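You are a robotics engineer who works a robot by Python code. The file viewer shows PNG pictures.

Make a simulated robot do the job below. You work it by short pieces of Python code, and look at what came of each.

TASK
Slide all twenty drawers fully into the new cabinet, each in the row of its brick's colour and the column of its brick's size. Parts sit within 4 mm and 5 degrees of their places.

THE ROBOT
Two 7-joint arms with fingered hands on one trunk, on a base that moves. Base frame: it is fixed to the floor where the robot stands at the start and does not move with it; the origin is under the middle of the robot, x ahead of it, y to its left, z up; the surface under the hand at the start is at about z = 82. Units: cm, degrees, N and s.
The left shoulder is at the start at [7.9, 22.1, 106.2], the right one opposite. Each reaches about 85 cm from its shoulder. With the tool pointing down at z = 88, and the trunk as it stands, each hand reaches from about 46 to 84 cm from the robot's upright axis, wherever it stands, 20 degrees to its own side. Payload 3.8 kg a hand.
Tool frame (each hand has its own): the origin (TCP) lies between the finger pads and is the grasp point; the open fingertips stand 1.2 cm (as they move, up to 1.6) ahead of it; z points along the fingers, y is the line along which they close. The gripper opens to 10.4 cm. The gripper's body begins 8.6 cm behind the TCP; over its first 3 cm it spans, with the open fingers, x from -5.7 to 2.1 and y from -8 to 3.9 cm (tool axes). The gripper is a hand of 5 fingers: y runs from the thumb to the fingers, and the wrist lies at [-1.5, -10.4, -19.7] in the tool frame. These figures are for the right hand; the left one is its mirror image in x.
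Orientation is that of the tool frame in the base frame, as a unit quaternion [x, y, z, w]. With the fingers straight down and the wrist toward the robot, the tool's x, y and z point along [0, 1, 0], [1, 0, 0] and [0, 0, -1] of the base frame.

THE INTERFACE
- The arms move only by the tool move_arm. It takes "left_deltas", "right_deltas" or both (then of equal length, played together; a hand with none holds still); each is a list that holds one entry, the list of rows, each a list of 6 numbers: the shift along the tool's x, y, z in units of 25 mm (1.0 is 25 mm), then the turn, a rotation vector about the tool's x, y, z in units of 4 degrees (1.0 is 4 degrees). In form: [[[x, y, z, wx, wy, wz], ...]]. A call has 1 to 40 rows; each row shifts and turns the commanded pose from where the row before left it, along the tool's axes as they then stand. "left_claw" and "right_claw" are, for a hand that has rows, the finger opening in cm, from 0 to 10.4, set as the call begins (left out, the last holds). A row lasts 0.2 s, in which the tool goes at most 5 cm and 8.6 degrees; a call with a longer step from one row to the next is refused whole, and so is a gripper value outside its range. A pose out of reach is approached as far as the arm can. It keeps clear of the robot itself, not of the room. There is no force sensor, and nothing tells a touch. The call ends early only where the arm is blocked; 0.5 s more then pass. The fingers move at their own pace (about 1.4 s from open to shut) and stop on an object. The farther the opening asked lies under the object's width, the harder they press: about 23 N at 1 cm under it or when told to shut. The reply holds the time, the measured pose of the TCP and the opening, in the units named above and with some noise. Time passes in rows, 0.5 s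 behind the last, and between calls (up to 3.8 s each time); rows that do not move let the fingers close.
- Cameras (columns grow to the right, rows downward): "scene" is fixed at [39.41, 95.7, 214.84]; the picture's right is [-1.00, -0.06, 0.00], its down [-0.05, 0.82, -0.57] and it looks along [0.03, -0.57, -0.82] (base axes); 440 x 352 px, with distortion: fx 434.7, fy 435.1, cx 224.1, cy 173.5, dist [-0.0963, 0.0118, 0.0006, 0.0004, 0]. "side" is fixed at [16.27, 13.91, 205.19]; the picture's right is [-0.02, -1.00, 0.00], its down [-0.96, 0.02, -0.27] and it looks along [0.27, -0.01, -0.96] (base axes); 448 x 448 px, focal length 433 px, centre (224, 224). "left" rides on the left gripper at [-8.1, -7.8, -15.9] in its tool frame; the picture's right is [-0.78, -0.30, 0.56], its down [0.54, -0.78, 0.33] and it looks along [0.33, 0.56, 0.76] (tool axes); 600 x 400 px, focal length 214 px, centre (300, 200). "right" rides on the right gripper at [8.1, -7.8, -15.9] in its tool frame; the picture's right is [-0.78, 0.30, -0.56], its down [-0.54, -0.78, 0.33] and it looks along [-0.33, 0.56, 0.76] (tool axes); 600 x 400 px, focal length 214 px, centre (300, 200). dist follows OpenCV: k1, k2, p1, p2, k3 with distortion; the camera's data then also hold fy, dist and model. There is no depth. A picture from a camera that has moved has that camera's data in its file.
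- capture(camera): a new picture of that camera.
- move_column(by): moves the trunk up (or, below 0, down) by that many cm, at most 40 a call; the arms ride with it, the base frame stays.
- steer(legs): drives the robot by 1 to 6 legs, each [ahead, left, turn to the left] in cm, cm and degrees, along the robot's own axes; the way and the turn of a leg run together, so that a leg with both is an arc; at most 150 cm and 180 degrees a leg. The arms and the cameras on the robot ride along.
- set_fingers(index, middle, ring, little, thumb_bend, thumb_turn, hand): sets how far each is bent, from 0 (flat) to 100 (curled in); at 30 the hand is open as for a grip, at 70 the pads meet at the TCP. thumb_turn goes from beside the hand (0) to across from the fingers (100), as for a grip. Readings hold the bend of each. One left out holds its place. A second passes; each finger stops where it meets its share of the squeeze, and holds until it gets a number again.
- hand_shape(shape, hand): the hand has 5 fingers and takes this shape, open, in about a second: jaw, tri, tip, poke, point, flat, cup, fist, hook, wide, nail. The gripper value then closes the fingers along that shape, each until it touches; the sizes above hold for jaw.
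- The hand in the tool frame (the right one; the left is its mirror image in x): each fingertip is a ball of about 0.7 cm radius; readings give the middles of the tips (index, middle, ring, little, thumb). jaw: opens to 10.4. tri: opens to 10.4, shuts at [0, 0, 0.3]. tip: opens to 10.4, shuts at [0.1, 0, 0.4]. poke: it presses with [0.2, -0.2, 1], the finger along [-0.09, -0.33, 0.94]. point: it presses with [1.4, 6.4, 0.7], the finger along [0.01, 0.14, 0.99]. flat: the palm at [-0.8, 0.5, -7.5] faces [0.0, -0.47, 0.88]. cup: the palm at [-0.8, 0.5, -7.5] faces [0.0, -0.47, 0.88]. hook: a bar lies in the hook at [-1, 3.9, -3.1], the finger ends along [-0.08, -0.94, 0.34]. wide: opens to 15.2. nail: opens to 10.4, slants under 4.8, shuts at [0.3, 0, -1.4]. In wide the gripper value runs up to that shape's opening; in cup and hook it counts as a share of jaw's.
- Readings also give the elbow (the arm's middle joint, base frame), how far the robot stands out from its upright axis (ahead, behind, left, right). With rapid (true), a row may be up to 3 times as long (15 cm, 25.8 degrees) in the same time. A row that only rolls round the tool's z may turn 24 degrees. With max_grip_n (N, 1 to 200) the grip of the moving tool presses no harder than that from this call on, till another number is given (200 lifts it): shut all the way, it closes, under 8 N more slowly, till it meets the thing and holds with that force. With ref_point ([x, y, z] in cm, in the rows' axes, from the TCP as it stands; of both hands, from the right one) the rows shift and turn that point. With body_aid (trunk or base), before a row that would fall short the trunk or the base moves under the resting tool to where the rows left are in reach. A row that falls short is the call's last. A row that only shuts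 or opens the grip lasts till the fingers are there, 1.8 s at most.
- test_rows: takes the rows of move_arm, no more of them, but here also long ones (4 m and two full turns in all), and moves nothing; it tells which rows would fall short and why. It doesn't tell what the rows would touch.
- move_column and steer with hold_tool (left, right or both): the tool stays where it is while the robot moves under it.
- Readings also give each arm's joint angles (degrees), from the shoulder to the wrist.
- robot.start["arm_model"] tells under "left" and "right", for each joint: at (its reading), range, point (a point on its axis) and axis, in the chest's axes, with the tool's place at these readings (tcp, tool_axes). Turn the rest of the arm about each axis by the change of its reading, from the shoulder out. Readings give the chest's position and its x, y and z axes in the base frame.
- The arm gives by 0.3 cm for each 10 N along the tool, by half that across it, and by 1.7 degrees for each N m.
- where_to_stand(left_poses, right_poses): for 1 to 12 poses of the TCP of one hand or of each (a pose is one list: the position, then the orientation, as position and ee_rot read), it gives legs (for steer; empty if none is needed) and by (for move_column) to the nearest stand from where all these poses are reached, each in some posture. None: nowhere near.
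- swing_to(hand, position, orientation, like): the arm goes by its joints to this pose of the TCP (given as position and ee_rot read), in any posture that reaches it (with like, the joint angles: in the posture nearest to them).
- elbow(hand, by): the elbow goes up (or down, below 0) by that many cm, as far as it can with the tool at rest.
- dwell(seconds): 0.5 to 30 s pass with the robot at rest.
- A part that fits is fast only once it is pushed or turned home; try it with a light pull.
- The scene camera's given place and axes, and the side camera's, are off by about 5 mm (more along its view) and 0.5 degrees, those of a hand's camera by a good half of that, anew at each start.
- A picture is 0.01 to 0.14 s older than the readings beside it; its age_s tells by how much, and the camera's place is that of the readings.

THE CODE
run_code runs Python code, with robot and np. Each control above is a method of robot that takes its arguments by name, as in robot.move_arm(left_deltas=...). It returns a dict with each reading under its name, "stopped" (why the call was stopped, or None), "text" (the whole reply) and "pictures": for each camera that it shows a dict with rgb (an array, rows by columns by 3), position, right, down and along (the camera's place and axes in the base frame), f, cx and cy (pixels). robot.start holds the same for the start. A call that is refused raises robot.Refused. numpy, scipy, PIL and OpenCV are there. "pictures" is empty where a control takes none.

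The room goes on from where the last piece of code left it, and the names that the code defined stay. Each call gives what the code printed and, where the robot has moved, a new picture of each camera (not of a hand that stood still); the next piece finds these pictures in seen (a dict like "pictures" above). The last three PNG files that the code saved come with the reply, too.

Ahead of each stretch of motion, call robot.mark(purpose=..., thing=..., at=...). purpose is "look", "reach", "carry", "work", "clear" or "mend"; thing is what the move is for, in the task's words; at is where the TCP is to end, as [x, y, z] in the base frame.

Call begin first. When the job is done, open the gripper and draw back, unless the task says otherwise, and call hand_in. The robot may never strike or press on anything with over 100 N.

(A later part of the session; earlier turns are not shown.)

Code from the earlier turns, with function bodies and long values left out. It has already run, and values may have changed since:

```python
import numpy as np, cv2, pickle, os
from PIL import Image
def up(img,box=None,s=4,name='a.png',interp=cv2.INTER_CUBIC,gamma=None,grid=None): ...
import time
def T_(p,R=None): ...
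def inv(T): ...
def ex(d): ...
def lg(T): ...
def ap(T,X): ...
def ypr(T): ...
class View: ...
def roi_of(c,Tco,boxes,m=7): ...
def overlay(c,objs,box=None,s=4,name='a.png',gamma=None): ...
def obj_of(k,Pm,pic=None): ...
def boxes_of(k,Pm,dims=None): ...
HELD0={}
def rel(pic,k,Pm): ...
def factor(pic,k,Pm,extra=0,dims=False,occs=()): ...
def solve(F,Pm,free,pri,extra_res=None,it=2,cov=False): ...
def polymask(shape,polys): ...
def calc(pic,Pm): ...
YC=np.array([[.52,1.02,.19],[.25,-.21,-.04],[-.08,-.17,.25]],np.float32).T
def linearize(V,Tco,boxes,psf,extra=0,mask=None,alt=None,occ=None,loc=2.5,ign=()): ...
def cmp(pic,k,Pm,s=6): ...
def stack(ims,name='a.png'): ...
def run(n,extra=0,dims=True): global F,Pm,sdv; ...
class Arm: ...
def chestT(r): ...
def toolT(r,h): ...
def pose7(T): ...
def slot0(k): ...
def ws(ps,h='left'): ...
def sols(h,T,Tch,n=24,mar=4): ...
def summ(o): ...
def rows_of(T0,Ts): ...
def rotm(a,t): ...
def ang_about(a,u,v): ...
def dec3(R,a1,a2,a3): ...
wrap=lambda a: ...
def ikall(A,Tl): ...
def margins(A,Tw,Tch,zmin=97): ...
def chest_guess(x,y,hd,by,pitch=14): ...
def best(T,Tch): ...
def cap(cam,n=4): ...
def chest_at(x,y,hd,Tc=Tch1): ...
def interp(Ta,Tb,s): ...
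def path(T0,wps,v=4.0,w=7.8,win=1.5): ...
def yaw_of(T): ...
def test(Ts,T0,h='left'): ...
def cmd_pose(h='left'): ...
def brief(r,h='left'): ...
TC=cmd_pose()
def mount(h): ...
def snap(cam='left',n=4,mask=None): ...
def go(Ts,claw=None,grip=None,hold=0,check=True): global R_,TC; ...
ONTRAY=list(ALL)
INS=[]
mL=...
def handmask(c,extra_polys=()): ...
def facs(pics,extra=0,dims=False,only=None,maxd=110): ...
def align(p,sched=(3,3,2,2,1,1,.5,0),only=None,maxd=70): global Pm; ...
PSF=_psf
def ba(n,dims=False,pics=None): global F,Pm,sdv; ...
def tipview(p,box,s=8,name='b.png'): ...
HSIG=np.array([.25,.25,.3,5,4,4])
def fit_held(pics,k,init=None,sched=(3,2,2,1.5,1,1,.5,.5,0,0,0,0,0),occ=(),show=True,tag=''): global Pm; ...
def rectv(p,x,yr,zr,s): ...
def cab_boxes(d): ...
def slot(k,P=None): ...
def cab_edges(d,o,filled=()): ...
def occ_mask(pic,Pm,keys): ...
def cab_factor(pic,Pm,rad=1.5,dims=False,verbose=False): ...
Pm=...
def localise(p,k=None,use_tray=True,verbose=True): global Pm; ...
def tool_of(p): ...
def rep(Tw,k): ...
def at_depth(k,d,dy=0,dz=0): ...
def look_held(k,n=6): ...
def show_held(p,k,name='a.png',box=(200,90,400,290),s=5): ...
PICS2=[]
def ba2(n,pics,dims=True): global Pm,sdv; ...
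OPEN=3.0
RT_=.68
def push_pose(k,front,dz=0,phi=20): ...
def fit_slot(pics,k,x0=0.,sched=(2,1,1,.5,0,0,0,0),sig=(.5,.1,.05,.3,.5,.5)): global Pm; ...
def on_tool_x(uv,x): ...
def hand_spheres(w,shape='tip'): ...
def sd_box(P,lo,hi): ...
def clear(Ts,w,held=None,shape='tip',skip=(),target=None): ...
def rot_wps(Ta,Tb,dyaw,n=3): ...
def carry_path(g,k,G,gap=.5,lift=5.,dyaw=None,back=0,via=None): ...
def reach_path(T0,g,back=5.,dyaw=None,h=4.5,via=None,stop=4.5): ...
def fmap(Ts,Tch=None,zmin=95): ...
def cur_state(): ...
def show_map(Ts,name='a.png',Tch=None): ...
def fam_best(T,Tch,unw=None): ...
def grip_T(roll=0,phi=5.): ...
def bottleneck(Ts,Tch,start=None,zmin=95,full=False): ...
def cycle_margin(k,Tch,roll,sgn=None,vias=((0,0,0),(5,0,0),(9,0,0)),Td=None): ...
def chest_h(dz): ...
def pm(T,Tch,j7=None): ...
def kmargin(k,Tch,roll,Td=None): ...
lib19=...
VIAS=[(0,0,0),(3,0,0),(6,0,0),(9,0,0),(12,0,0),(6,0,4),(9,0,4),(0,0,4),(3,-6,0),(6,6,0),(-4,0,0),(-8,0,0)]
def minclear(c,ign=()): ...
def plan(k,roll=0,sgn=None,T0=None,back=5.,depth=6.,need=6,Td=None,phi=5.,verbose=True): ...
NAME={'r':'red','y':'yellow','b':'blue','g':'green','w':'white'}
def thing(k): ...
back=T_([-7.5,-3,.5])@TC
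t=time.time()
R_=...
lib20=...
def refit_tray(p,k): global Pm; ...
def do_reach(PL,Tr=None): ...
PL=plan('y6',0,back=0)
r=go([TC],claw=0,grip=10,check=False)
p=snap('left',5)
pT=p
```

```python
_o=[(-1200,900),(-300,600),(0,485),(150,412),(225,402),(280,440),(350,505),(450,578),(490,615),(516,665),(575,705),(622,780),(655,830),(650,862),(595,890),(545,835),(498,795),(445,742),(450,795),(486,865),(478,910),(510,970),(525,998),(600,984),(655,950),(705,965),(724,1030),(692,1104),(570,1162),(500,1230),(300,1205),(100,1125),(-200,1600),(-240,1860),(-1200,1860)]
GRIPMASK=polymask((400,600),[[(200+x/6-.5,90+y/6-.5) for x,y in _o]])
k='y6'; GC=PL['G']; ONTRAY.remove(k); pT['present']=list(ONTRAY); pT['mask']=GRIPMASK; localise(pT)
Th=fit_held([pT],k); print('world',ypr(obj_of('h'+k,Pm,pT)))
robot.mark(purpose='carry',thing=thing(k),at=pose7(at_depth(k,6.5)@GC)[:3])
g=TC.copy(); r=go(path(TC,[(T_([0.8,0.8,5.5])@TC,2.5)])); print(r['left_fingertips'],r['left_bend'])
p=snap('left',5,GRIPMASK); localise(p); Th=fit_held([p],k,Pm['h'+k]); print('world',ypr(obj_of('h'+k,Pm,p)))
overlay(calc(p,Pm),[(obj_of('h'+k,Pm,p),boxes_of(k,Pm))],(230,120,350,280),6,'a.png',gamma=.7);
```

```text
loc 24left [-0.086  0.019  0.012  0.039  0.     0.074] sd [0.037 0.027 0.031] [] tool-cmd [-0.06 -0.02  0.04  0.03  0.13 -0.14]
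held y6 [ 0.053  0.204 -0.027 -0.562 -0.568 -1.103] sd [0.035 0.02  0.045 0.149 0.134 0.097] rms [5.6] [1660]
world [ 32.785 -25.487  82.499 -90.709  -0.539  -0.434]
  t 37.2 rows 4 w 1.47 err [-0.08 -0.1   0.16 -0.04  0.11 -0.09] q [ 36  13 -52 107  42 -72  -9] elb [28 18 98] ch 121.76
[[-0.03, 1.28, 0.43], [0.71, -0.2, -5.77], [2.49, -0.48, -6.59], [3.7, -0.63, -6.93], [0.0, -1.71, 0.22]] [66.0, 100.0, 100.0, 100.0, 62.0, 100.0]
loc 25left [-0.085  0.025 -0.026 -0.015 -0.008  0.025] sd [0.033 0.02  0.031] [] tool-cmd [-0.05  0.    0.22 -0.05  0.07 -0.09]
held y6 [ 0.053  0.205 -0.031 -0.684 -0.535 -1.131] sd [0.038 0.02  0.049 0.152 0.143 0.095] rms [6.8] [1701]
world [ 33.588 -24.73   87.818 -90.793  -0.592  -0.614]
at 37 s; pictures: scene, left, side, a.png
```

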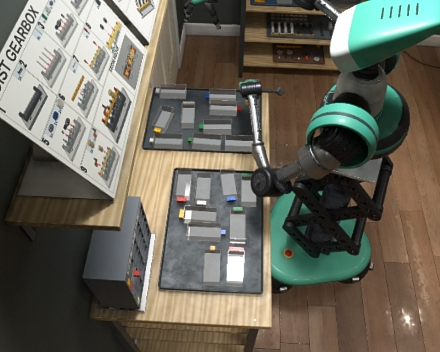

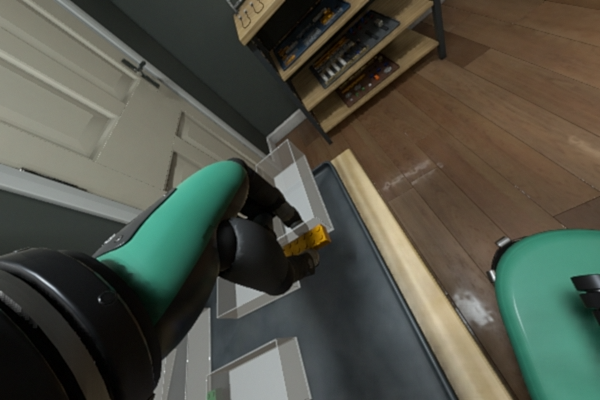

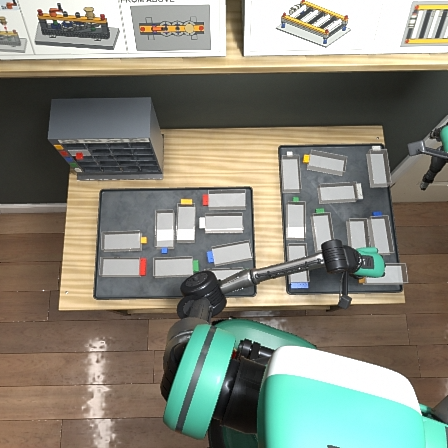

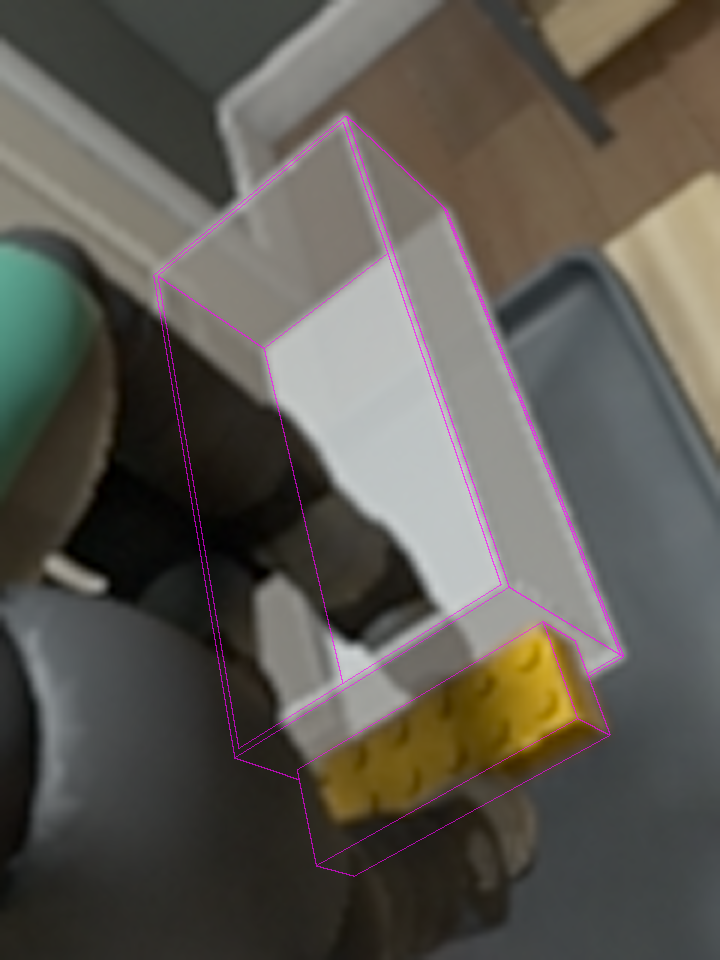

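```python
lib21=r'''
def do_carry(PL,lift=5.,gap=.55):
    k=PL['k']; Th=HELD0['h'+k]@ex(Pm['h'+k]); G=inv(Th); dc=PL['dc']; dc+=wrap(yaw_of(slot(k)@G)-yaw_of(TC)-dc); best=None
    for via in [PL['via']]+VIAS:
        Ts=carry_path(TC,k,G,gap,lift,dc,via=via); c=clear(Ts[2:-3],1.5,Th)
        if minclear(c)<.6: continue
        if test(Ts+[at_depth(k,PL['depth'])@G,push_pose(k,-5.5,2.4),push_pose(k,-5.5),push_pose(k,0)],TC).startswith('every'): best=Ts; break
    if best is None: raise RuntimeError('no carry path')
    robot.mark(purpose='carry',thing=thing(k),at=pose7(at_depth(k,PL['depth'])@G)[:3]); print('carry',via,c)
    r=go(best,check=False); print(' ',r['left_fingertips'][0],r['left_fingertips'][4])
    return look_held(k)
'''
open('lib21.py','w').write(lib21); exec(lib21)
PL['depth']=6.5
p,G=do_carry(PL,lift=.3); show_held(p,k,s=4);
```

```text
carry (6, 0, 0) {'cab': (2.54, 13, 74), 'r3': (4.05, 0, 56), 'g3': (4.07, 0, 28), 'b3': (4.39, 0, 72)}
  t 41.4 rows 19 w 1.47 err [ 0.2  -0.04  0.07  0.33 -0.17 -0.09] q [-13  50  44 122  48 -87  18] elb [ 15  43 105] ch 121.77
  [-0.07, 1.08, 0.51] [0.05, -1.6, 0.2]
loc 26left [ 0.083 -0.095  0.103  0.029 -0.088 -0.13 ] sd [0.01  0.016 0.011] [('cab', 8, 0.14)] tool-cmd [ 0.1  -0.03 -0.04  0.35 -0.16 -0.13]
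held y6 [-0.129  0.091  0.25  -1.054  0.558 -0.492] sd [0.038 0.018 0.048 0.162 0.136 0.082] rms [8.4] [1819]
rear [-0.74  0.13  0.04] front [-11.75  -0.01   0.32] ypr [ 0.77  1.43 -0.55]
at 41 s; pictures: scene, left, side, a.png
```

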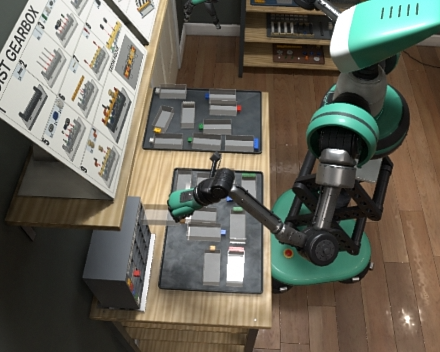

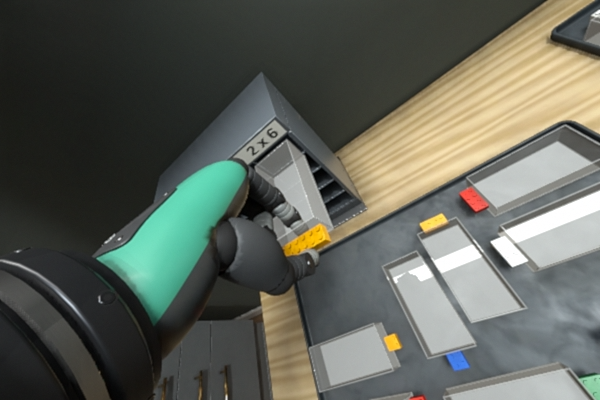

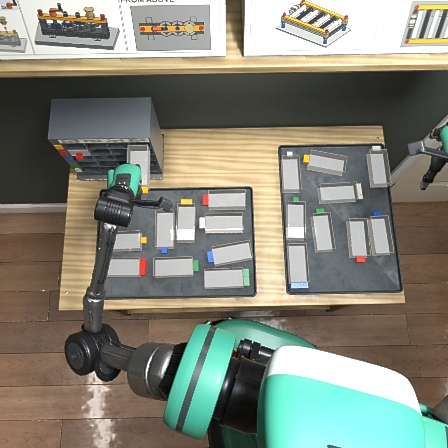

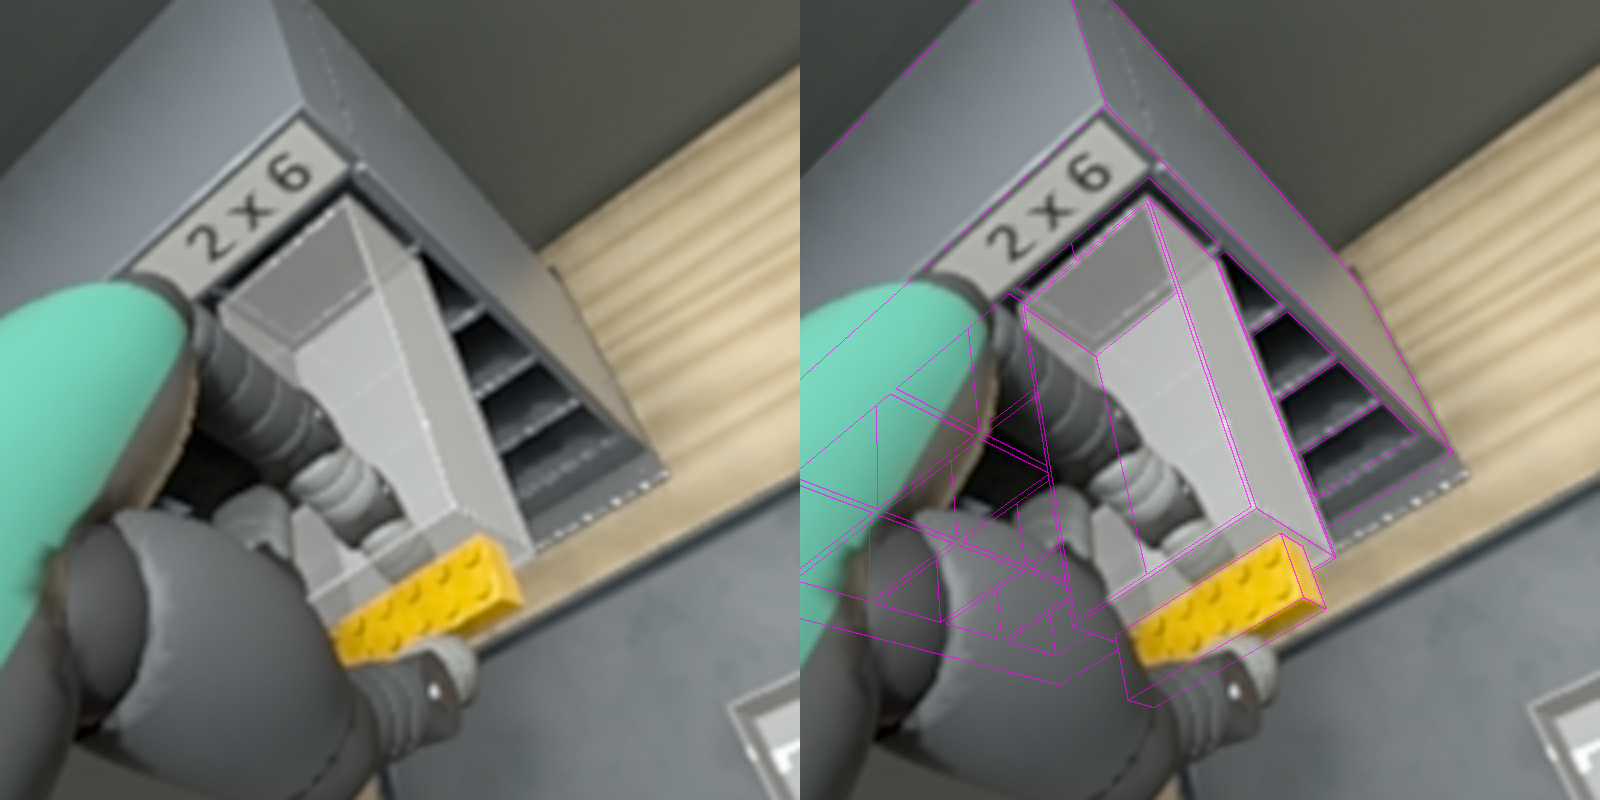

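```python
lib22=r'''
CP=np.array([-.7,0,1.65]); CAMP=np.array([-8.1,-7.8,-15.9]); RNG={}
def cp_range(hk,P): return np.linalg.norm(ap(HELD0[hk]@ex(P[hk]),CP)-CAMP)
def fit_held(pics,k,init=None,sched=(3,2,2,1.5,1,1,.5,.5,0,0,0,0,0),occ=(),show=True,tag='',ontray=False):
    global Pm
    hk='h'+k+tag; HELD0[hk]=inv(GC); Pm[hk]=np.zeros(6) if init is None else np.array(init,float)
    if ontray: xr=lambda P:np.array([(ap(obj_of(hk,P,pics[0]),[0,0,0])[2]-P['zt'][0])/.006])
    elif k in RNG: xr=lambda P:np.array([(cp_range(hk,P)-RNG[k])/.006])
    else: xr=None
    for e in sched:
        F=[f for p in pics for f in [factor(p,hk,Pm,e,False,list(occ))] if f]
        Pm,s=solve(F,Pm,[hk],{hk:(np.zeros(6),HSIG)},xr,cov=True)
    if ontray: RNG[k]=cp_range(hk,Pm)
    if show: print('held',k,Pm[hk],'cp',np.round(ap(HELD0[hk]@ex(Pm[hk]),CP),2),'rms',[round(f['rms'],1) for f in F],[f['n'] for f in F])
    return HELD0[hk]@ex(Pm[hk])
def cross(p,k):
    ps=[snap('side',2),snap('scene',2)]
    for q in ps: q['tool']=tool_of(p)
    fit_held(ps,k,Pm['h'+k],(1,.5,0,0,0,0),['cab'],False,'t'); print('fixed cams:',rep(obj_of('h'+k+'t',Pm,ps[0]),k)); return ps
'''
open('lib22.py','w').write(lib22); exec(lib22)
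pU=p; cur=Pm['hy6'].copy()
fit_held([pT],k,np.zeros(6),ontray=True); print(RNG)
for dr in(0,-.1):
    RNG[k]+=dr; fit_held([pU],k,cur,(1,.5,0,0,0,0,0,0),['cab']); print(rep(obj_of('h'+k,Pm,pU),k)); RNG[k]-=dr
fit_held([pU],k,cur,(1,.5,0,0,0,0,0,0),['cab'],False); pU['Tw']=obj_of('h'+k,Pm,pU)
ps=cross(pU,k)
hk='h'+k; Tco=rel(pU,hk,Pm); b=boxes_of(hk,Pm); V=View(pU['c'],roi_of(pU['c'],Tco,b),4); f=linearize(V,Tco,b,PSF['left'],0,pU['mask']); Qi=np.linalg.inv(YC)
up(np.hstack([up(np.maximum(f['I']@Qi,0),None,1,None,gamma=.45),up(np.maximum(f['M']@Qi,0),None,1,None,gamma=.45),128+3*((f['I']-f['M'])@Qi)*f['ok'][...,None]]),None,6,'a.png');
```

```text
held y6 [ 0.001  0.173  0.042 -0.585 -0.373 -1.026] cp [ 0.2  -0.16  0.35] rms [5.6] [1647]
{'y6': np.float64(19.78286118597826)}
held y6 [ 0.016  0.158  0.054 -1.25   0.001 -0.719] cp [ 0.2  -0.13  0.34] rms [8.6] [1817]
rear [-0.61  0.17 -0.05] front [-11.62   0.06   0.12] ypr [ 0.54  0.88 -0.75]
held y6 [-0.041  0.131  0.132 -1.169  0.222 -0.628] cp [ 0.17 -0.18  0.25] rms [8.4] [1814]
rear [-0.66  0.15 -0.01] front [-11.67   0.03   0.2 ] ypr [ 0.63  1.1  -0.66]
fixed cams: rear [-0.71  0.25  0.02] front [-11.72  -0.     0.03] ypr [ 1.29  0.08 -0.56]
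at 41 s; pictures: a.png
```

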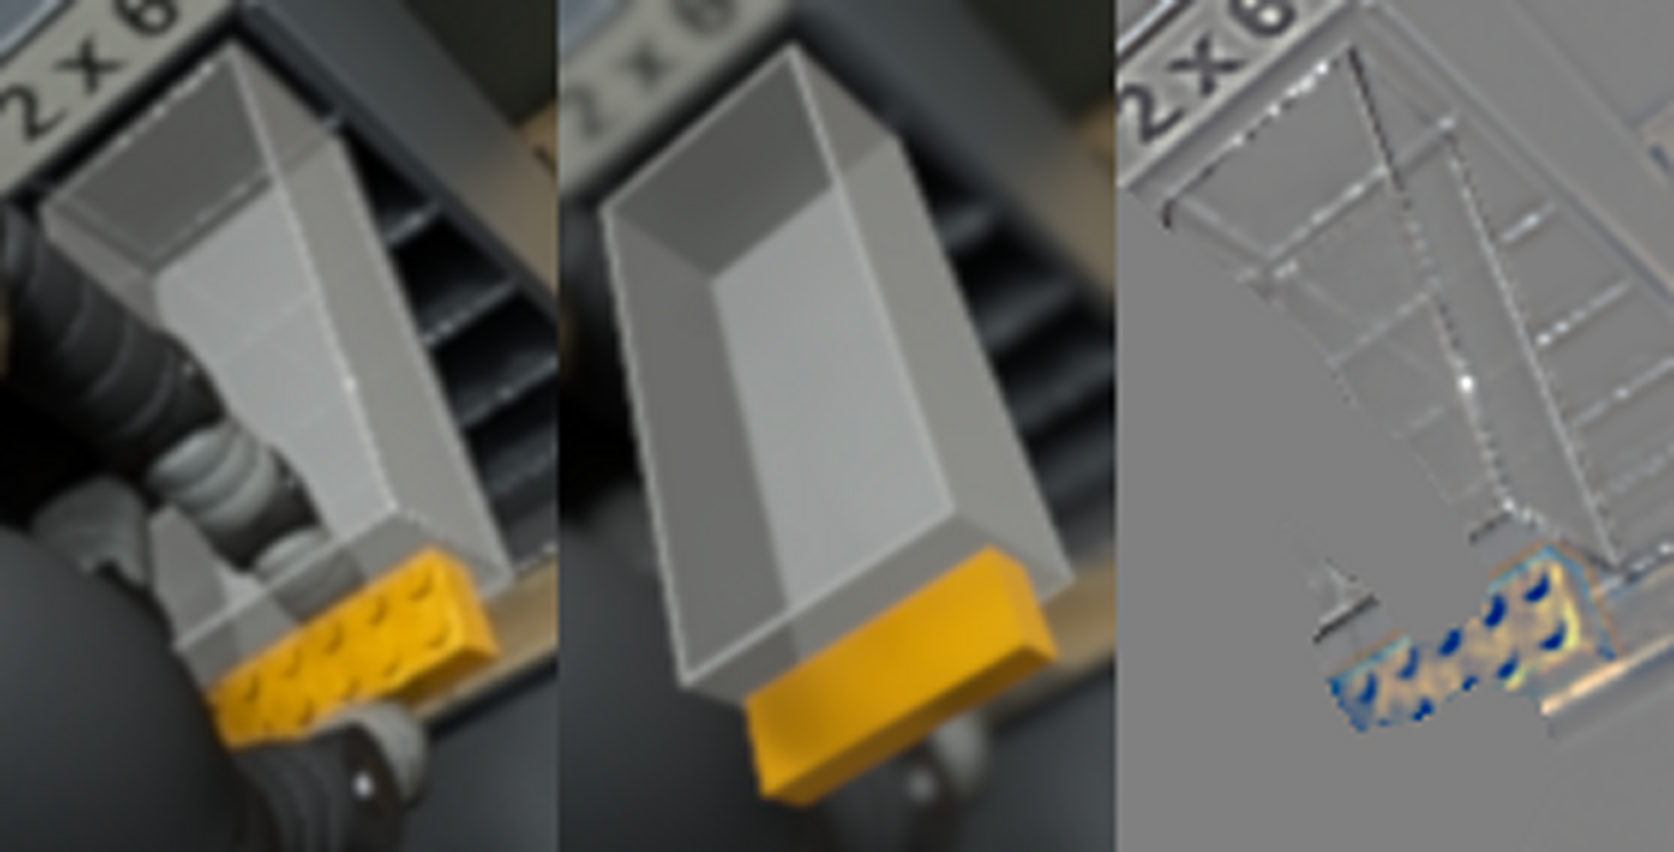

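```python
lib23=r'''
def do_enter(k,G,dy=0.,dz=0.):
    Ts=[at_depth(k,d,dy,dz)@G for d in(-.35,-.05,.65)]
    r=go(Ts,check=False); print(' ',r['left_fingertips'][0],r['left_fingertips'][4]); p,G2=look_held(k)
    T=inv(slot(k))@p['Tw']; d=ap(T,[Pm['dm'][0],0,1.65])[0]; e=lg(inv(TC)@tool_of(p))
    ok=d>.45 and e[1]>-.17; print('ENTERED' if ok else 'NOT SURE',round(d,2)); return p,G2,ok
def do_finish(k,G,depth,top=.2):
    r=go(path(TC,[(at_depth(k,depth,0,-.05)@G,2.)],win=1.2),check=False)
    e=lg(inv(TC)@toolT(r,'left'))
    if e[1]<-.3: raise RuntimeError('resistance while sliding in')
    f0=depth-Pm['dm'][0]-.55; robot.mark(purpose='clear',thing=thing(k),at=pose7(push_pose(k,f0))[:3])
    r=go([TC]+path(TC,[(T_([0,0,2.9])@TC,2.5),(push_pose(k,f0,2.4),3),(push_pose(k,f0,-.05),2.5)],win=1.2),claw=OPEN)
    p=snap('left',3); p['mask']=handmask(p['c']); localise(p,verbose=False); Tw=fit_slot([p],k,depth-Pm['dm'][0],sig=(.5,.1,.15,.5,2,1))
    robot.mark(purpose='work',thing=thing(k),at=pose7(push_pose(k,top))[:3])
    r=go(path(TC,[(push_pose(k,-.7),2.2),(push_pose(k,top),.9)],win=1.2),check=False); INS.append(k)
    p=snap('left',4); p['mask']=handmask(p['c']); localise(p,verbose=False); PICS2.append(p)
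    print('tip',r['left_fingertips'][0],'front by finger',np.round(ap(inv(slot(k))@tool_of(p),p['tips'][0])+[RT_+1.6,0,0],2))
    Tw=fit_slot([p],k,0); p['Tw']=slot(k) if Tw is None else Tw; return p
'''
open('lib23.py','w').write(lib23); exec(lib23)
RNG[k]-=.05; fit_held([pU],k,Pm['h'+k],(0,0,0,0),['cab']); Tw=obj_of('h'+k,Pm,pU); print(rep(Tw,k)); G=inv(Tw)@TC
p,G,ok=do_enter(k,G); show_held(p,k,s=4);
```

```text
held y6 [-0.012  0.145  0.093 -1.199  0.096 -0.669] cp [ 0.19 -0.16  0.29] rms [8.4] [1818]
rear [-0.64  0.16 -0.03] front [-11.65   0.05   0.16] ypr [ 0.59  0.97 -0.7 ]
  t 42.4 rows 3 w 1.47 err [-0.08  0.1  -0.12  0.25  0.19  0.28] q [-12  51  42 121  47 -84  18] elb [ 16  43 105] ch 121.77
  [-0.16, 1.2, 0.47] [0.05, -1.6, 0.2]
loc 29left [0.021 0.053 0.008 0.016 0.059 0.09 ] sd [0.012 0.016 0.013] [('cab', 4, 0.18)] tool-cmd [-0.06  0.01 -0.06  0.25  0.11  0.19]
held y6 [-0.021  0.132  0.083 -1.443  0.067 -0.369] cp [ 0.18 -0.17  0.3 ] rms [8.5] [1543]
rear [ 0.69 -0.16  0.03] front [-10.32  -0.16   0.01] ypr [-0.   -0.12  0.06]
ENTERED 0.69
at 42 s; pictures: scene, left, side, a.png
```

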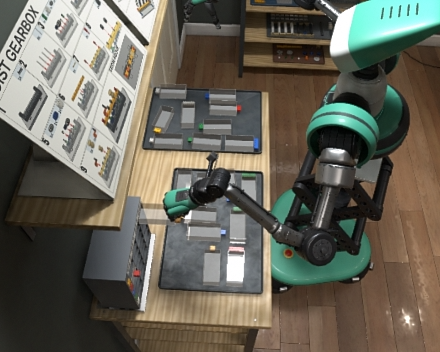

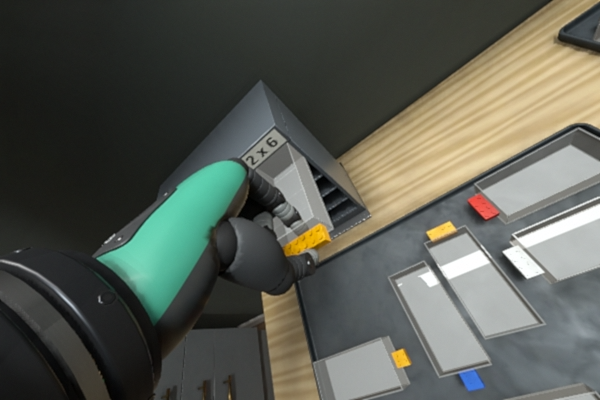

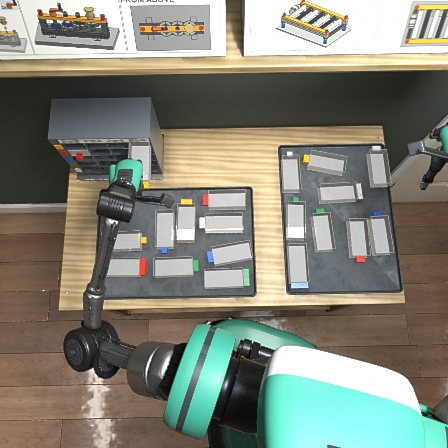

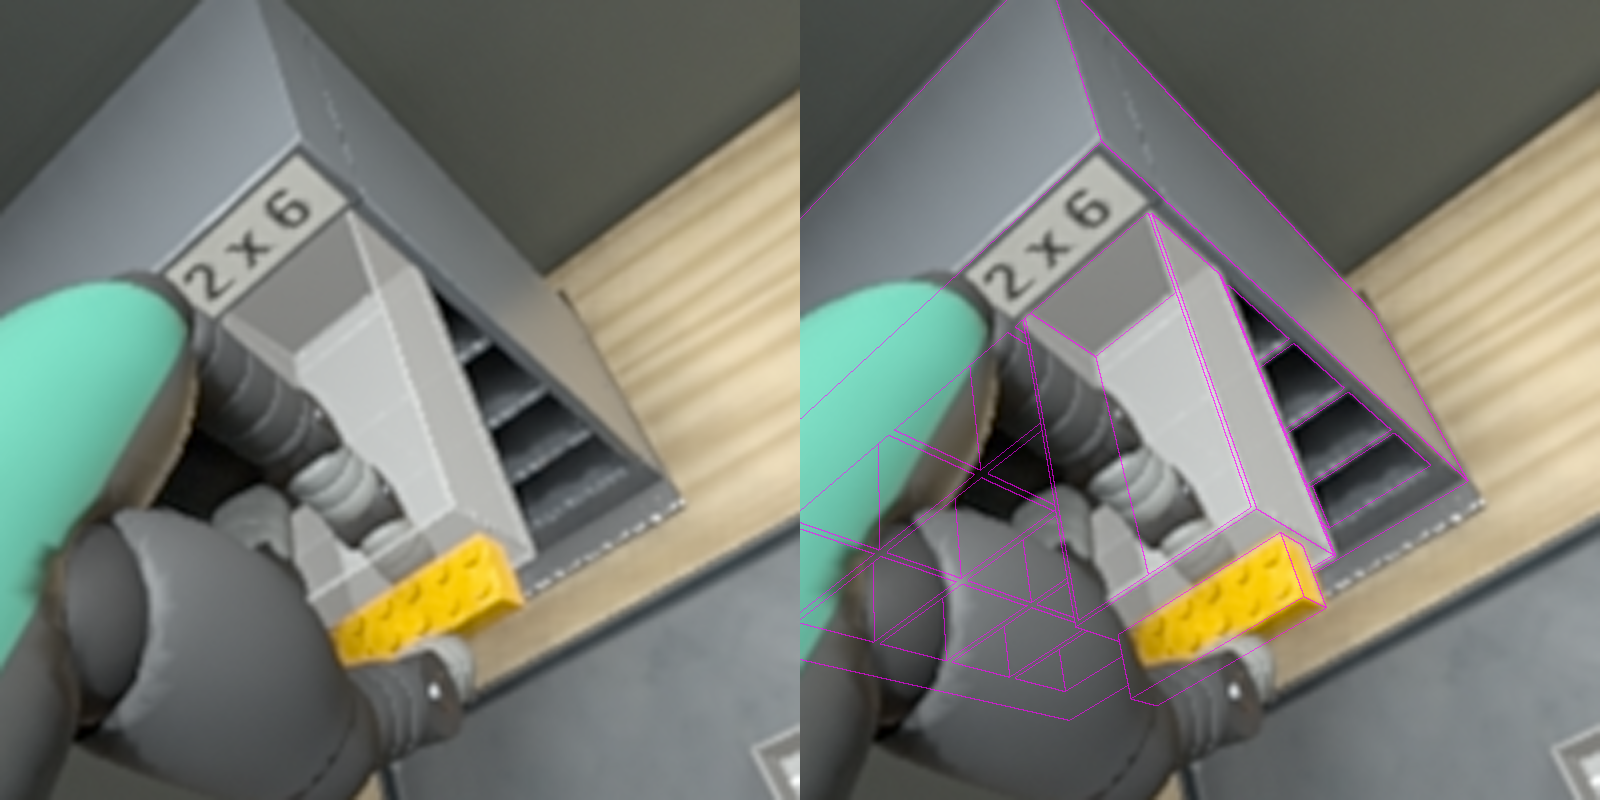

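```python
TIP=np.array([-.03,2.12,.45])
p=do_finish(k,G,6.5,.25); show_held(p,k,box=(220,130,350,260),s=6);
```

```text
t 43.8 rows 5 w 1.48 err [ 0.02  0.02 -0.03  0.21  0.18  0.12] q [ -2  60  29 108  49 -78  20] elb [ 20  44 108] ch 121.77
  t 46.5 rows 7 w 3.0 err [ 0.07  0.01  0.06  0.05  0.19 -0.03] q [-16  38  44 125  40 -68  12] elb [ 12  40 100] ch 121.78
in slot y6 [-4.84  0.04  0.14 -0.31  0.41 -0.74] sd [0.15 0.04 0.1 ] [558]
  t 48.0 rows 5 w 2.98 err [ 0.09 -0.17  0.01  0.04  0.18  0.05] q [ -8  46  36 115  39 -65  15] elb [ 16  41 102] ch 121.8
tip [0.03, 1.93, 0.39] front by finger [-0.12  0.2   1.64]
in slot y6 [ 0.01 -0.02  0.   -0.    0.2  -0.13] sd [0.07 0.04 0.05] [250]
at 48 s; pictures: scene, left, side, a.png
```

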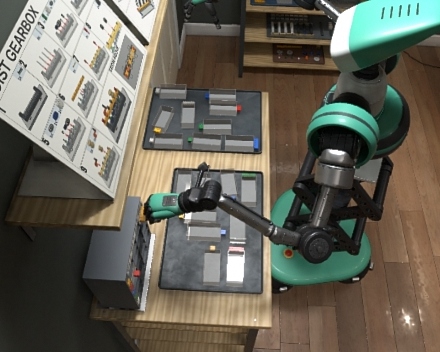

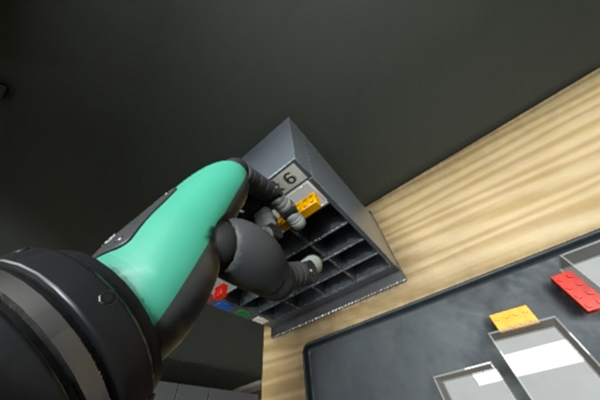

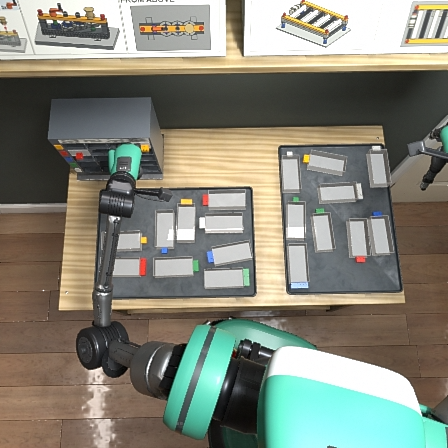

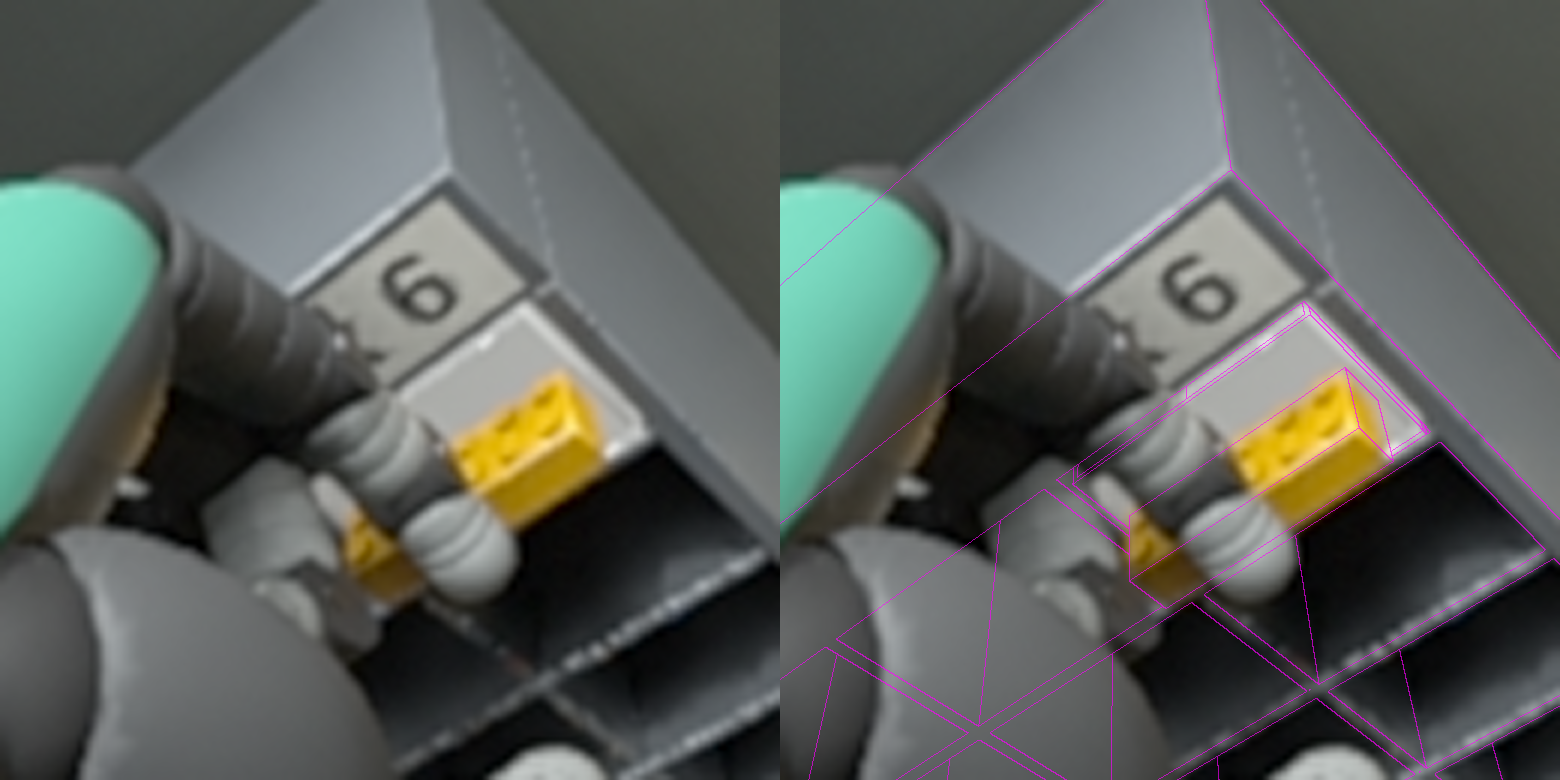

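```python
import pickle
def save(): pickle.dump(dict(Pm=Pm,TC=TC,INS=INS,ONTRAY=ONTRAY),open('state.pkl','wb'))
save()
for k,ro,sg in[('y4',15,1),('y4',22,1),('y4',15,-1),('b6',-15,None),('b6',-5,None),('r3',0,None),('r4',0,None)]:
    print('==',k,ro,sg); plan(k,ro,sg)
```

```text
== y4 15 1
y4 roll 15 reach (3, 0, 0) 28 4 {'cab': (1.61, 23, 26), 'iny6': (2.95, 6, 2), 'b2': (3.92, 23, 0), 'r4': (5.18, 23, 11)} 
   carry (0, 0, 0) 28 8 {'cab': (1.75, 0, 26), 'iny6': (1.87, 22, 71), 'b2': (1.97, 0, 58), 'w4': (3.8, 0, 44)} 
   at grip {'r4': (0.87, 1, 11), 'cab': (1.48, 0, 26), 'w4': (1.54, 1, 11), 'iny6': (2.43, 0, 26)}
== y4 22 1
NO PLAN y4 no candidates 0 4
== y4 15 -1
NO PLAN y4 no candidates 0 0
== b6 -15 None
b6 roll -15 reach (9, 0, 0) 19 14 {'iny6': (3.8, 0, 0), 'cab': (5.26, 0, 2), 'b4': (6.04, 9, 16), 'g2': (6.47, 11, 0)} 
   carry (9, 0, 0) 18 19 {'cab': (1.76, 11, 74), 'g2': (1.82, 0, 70), 'b4': (3.18, 3, 32), 'r4': (3.29, 4, 74)} 
   at grip {'g3': (6.17, 1, 4), 'g2': (9.43, 1, 3), 'g6': (11.03, 1, 11), 'b4': (11.19, 1, 11)}
== b6 -5 None
b6 roll -5 reach (12, 0, 0) 20 15 {'iny6': (3.66, 0, 0), 'cab': (5.11, 1, 2), 'g2': (5.88, 12, 0), 'b4': (6.19, 10, 16)} 
   carry (9, 0, 0) 18 13 {'cab': (1.76, 11, 74), 'g2': (1.82, 0, 70), 'b4': (3.18, 3, 32), 'r4': (3.29, 4, 74)} 
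   at grip {'g3': (6.87, 1, 3), 'g2': (9.49, 1, 3), 'g6': (9.96, 1, 11), 'b4': (10.3, 1, 11)}
== r3 0 None
r3 roll 0 reach (6, 0, 0) 22 19 {'g3': (3.11, 16, 16), 'iny6': (3.83, 0, 0), 'b3': (4.82, 17, 0), 'cab': (5.28, 0, 2)} 
   carry (6, 0, 0) 24 16 {'cab': (1.7, 14, 74), 'g3': (1.92, 0, 32), 'iny6': (2.58, 17, 71), 'w6': (3.31, 2, 72)} 
   at grip {'g3': (1.71, 1, 10), 'b3': (2.96, 1, 2), 'b6': (10.31, 1, 11), 'g2': (11.23, 1, 11)}
== r4 0 None
r4 roll 0 reach (0, 0, 0) 17 32 {'y4': (2.46, 12, 16), 'cab': (3.24, 12, 25), 'iny6': (3.35, 12, 25), 'w4': (4.71, 12, 0)} 
   carry (0, 0, 0) 16 32 {'cab': (1.28, 8, 74), 'iny6': (2.63, 10, 73), 'w4': (2.71, 0, 28), 'y4': (3.18, 0, 16)} 
   at grip {'y4': (0.27, 1, 18), 'iny6': (1.59, 1, 25), 'cab': (2.9, 0, 25), 'w4': (3.39, 1, 2)}
at 48 s; pictures: scene, side
```

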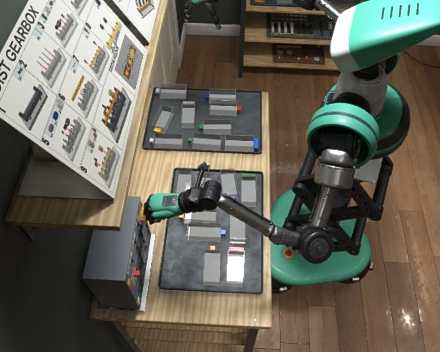

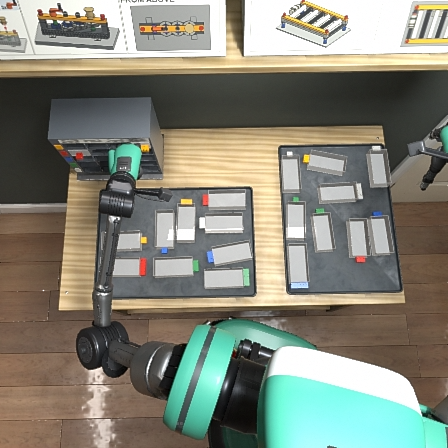

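```python
lib24=r'''
def do_close(PL):
    global GC
    k=PL['k']; GC=PL['G']; r=go([TC],claw=0,grip=10,check=False); print(' ',r['left_fingertips'][0],r['left_fingertips'][4])
    ONTRAY.remove(k); p=snap('left',5,GRIPMASK); p['occ']=['h'+k]; HELD0['h'+k]=inv(GC); Pm['h'+k]=np.zeros(6); localise(p,verbose=False)
    fit_held([p],k,ontray=True); RNG[k]-=.04; p['Tw']=obj_of('h'+k,Pm,p); PICS2.append(p)
    if not 1.15<r['left_width']<1.8 or np.abs(Pm['h'+k][3:]).max()>3.5: raise RuntimeError('odd grip')
    return p
def pick_ok(p,k):
    tp=ap(inv(obj_of(k,Pm))@tool_of(p),p['tips'][[0,4]])
    return abs(tp[1,1])<(.35 if k[1]=='2' else .5) and abs(tp[1,2]-1.6)<.25 and tp[1,0]<-2.35 and tp[0,0]>.85
def showp(p,k,box=(200,90,400,290),s=4):
    return overlay(calc(p,Pm),[(obj_of(j,Pm),boxes_of(j,Pm)) for j in set(p['present']+[k]) if j!=k or 'Tw' not in p]+([(p['Tw'],boxes_of(k,Pm))] if 'Tw' in p else [])+[(obj_of('cab',Pm),cab_boxes(Pm['cdim']))],box,s,None,gamma=.7)
def sheet(ims,name='a.png'): Image.fromarray(np.hstack(ims)).save(name)
'''
open('lib24.py','w').write(lib24); exec(lib24)
k='y4'; PL=plan(k,15,1,depth=6.5)
p1=do_reach(PL); print(pick_ok(p1,k)); sheet([showp(p1,k,s=6)])
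```

```text
y4 roll 15 reach (3, 0, 0) 28 4 {'cab': (1.61, 23, 26), 'iny6': (2.95, 6, 2), 'b2': (3.92, 23, 0), 'r4': (5.18, 23, 11)} 
   carry (0, 0, 0) 28 8 {'cab': (1.75, 0, 26), 'iny6': (1.87, 22, 71), 'b2': (1.97, 0, 58), 'w4': (3.8, 0, 44)} 
   at grip {'r4': (0.87, 1, 11), 'cab': (1.48, 0, 26), 'w4': (1.54, 1, 11), 'iny6': (2.43, 0, 26)}
  t 54.1 rows 28 w 3.24 err [ 0.07 -0.19  0.05  0.12  0.01 -0.01] q [  74   -2   86   35  -99 -113  168] elb [ 37  12 111] ch 121.78
loc 32left [-0.081  0.04   0.003  0.07   0.037  0.07 ] sd [0.009 0.012 0.019] [] tool-cmd [ 0.12 -0.19  0.04  0.15  0.02  0.13]
refit [0.03 0.01 0.1 ] index [1.47 0.21 1.66] thumb [-3.04 -0.    1.49]
True
at 54 s; pictures: scene, left, side, a.png
```

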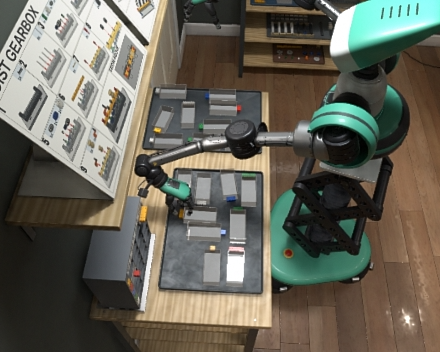

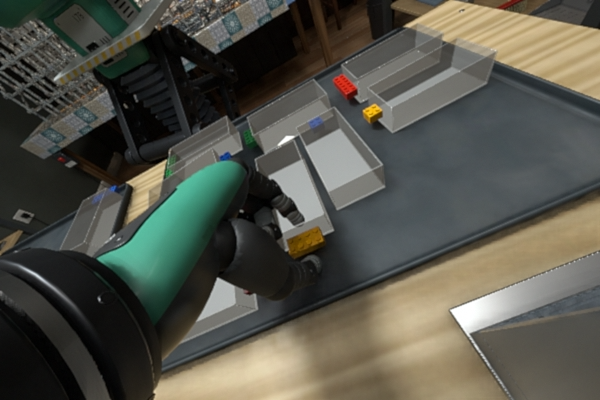

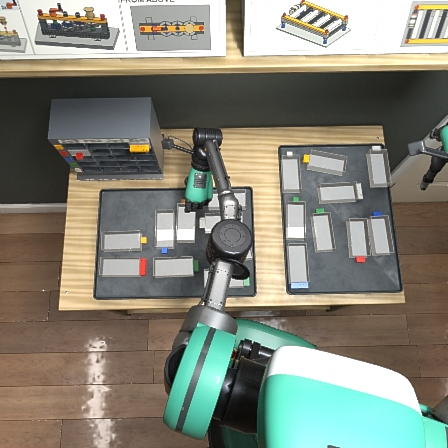

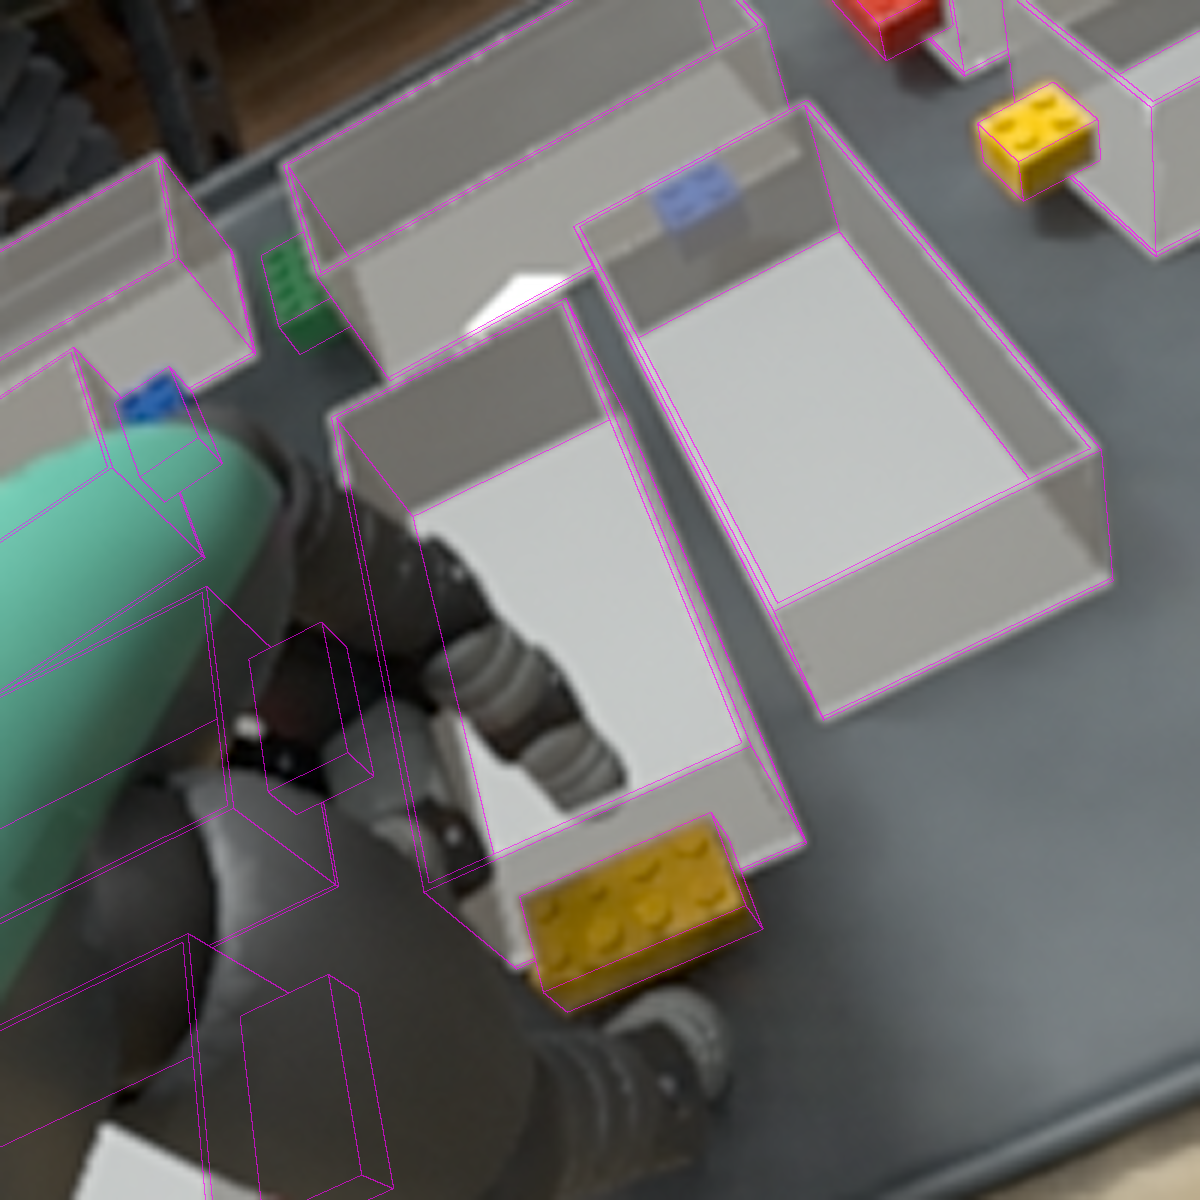

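```python
p2=do_close(PL); p3,G=do_carry(PL); sheet([showp(p2,k),showp(p3,k)])
```

```text
t 55.4 rows 1 w 1.61 err [ 0.08 -0.21  0.04  0.22  0.1   0.07] q [  74   -2   86   35  -99 -113  168] elb [ 37  12 111] ch 121.78
  [-0.1, 1.27, 0.38] [0.04, -1.57, 0.31]
held y4 [ 0.058 -0.092  0.058  0.573 -0.466  0.15 ] cp [-0.12 -0.11  0.37] rms [6.8] [1541]
carry (0, 0, 0) {'cab': (1.76, 0, 26), 'iny6': (1.89, 22, 71), 'b2': (2.04, 0, 46), 'w4': (3.94, 0, 44)}
  t 61.4 rows 28 w 1.36 err [-0.06  0.05 -0.    0.19  0.21 -0.3 ] q [  11   33   55  108   47 -101   -5] elb [21 35 99] ch 121.75
  [-0.1, 1.27, 0.38] [-0.05, -1.5, 0.27]
loc 34left [ 0.028 -0.015  0.019 -0.051  0.015  0.   ] sd [0.01  0.015 0.008] [('cab', 19, 0.19)] tool-cmd [-0.08 -0.01  0.06  0.27  0.14 -0.18]
held y4 [ 0.039 -0.13   0.091  0.241  1.122  0.825] cp [-0.17 -0.08  0.33] rms [7.9] [1572]
rear [-0.53  0.04 -0.37] front [-11.54  -0.11  -0.01] ypr [ 0.78  1.9  -0.19]
at 61 s; pictures: scene, left, side, a.png
```

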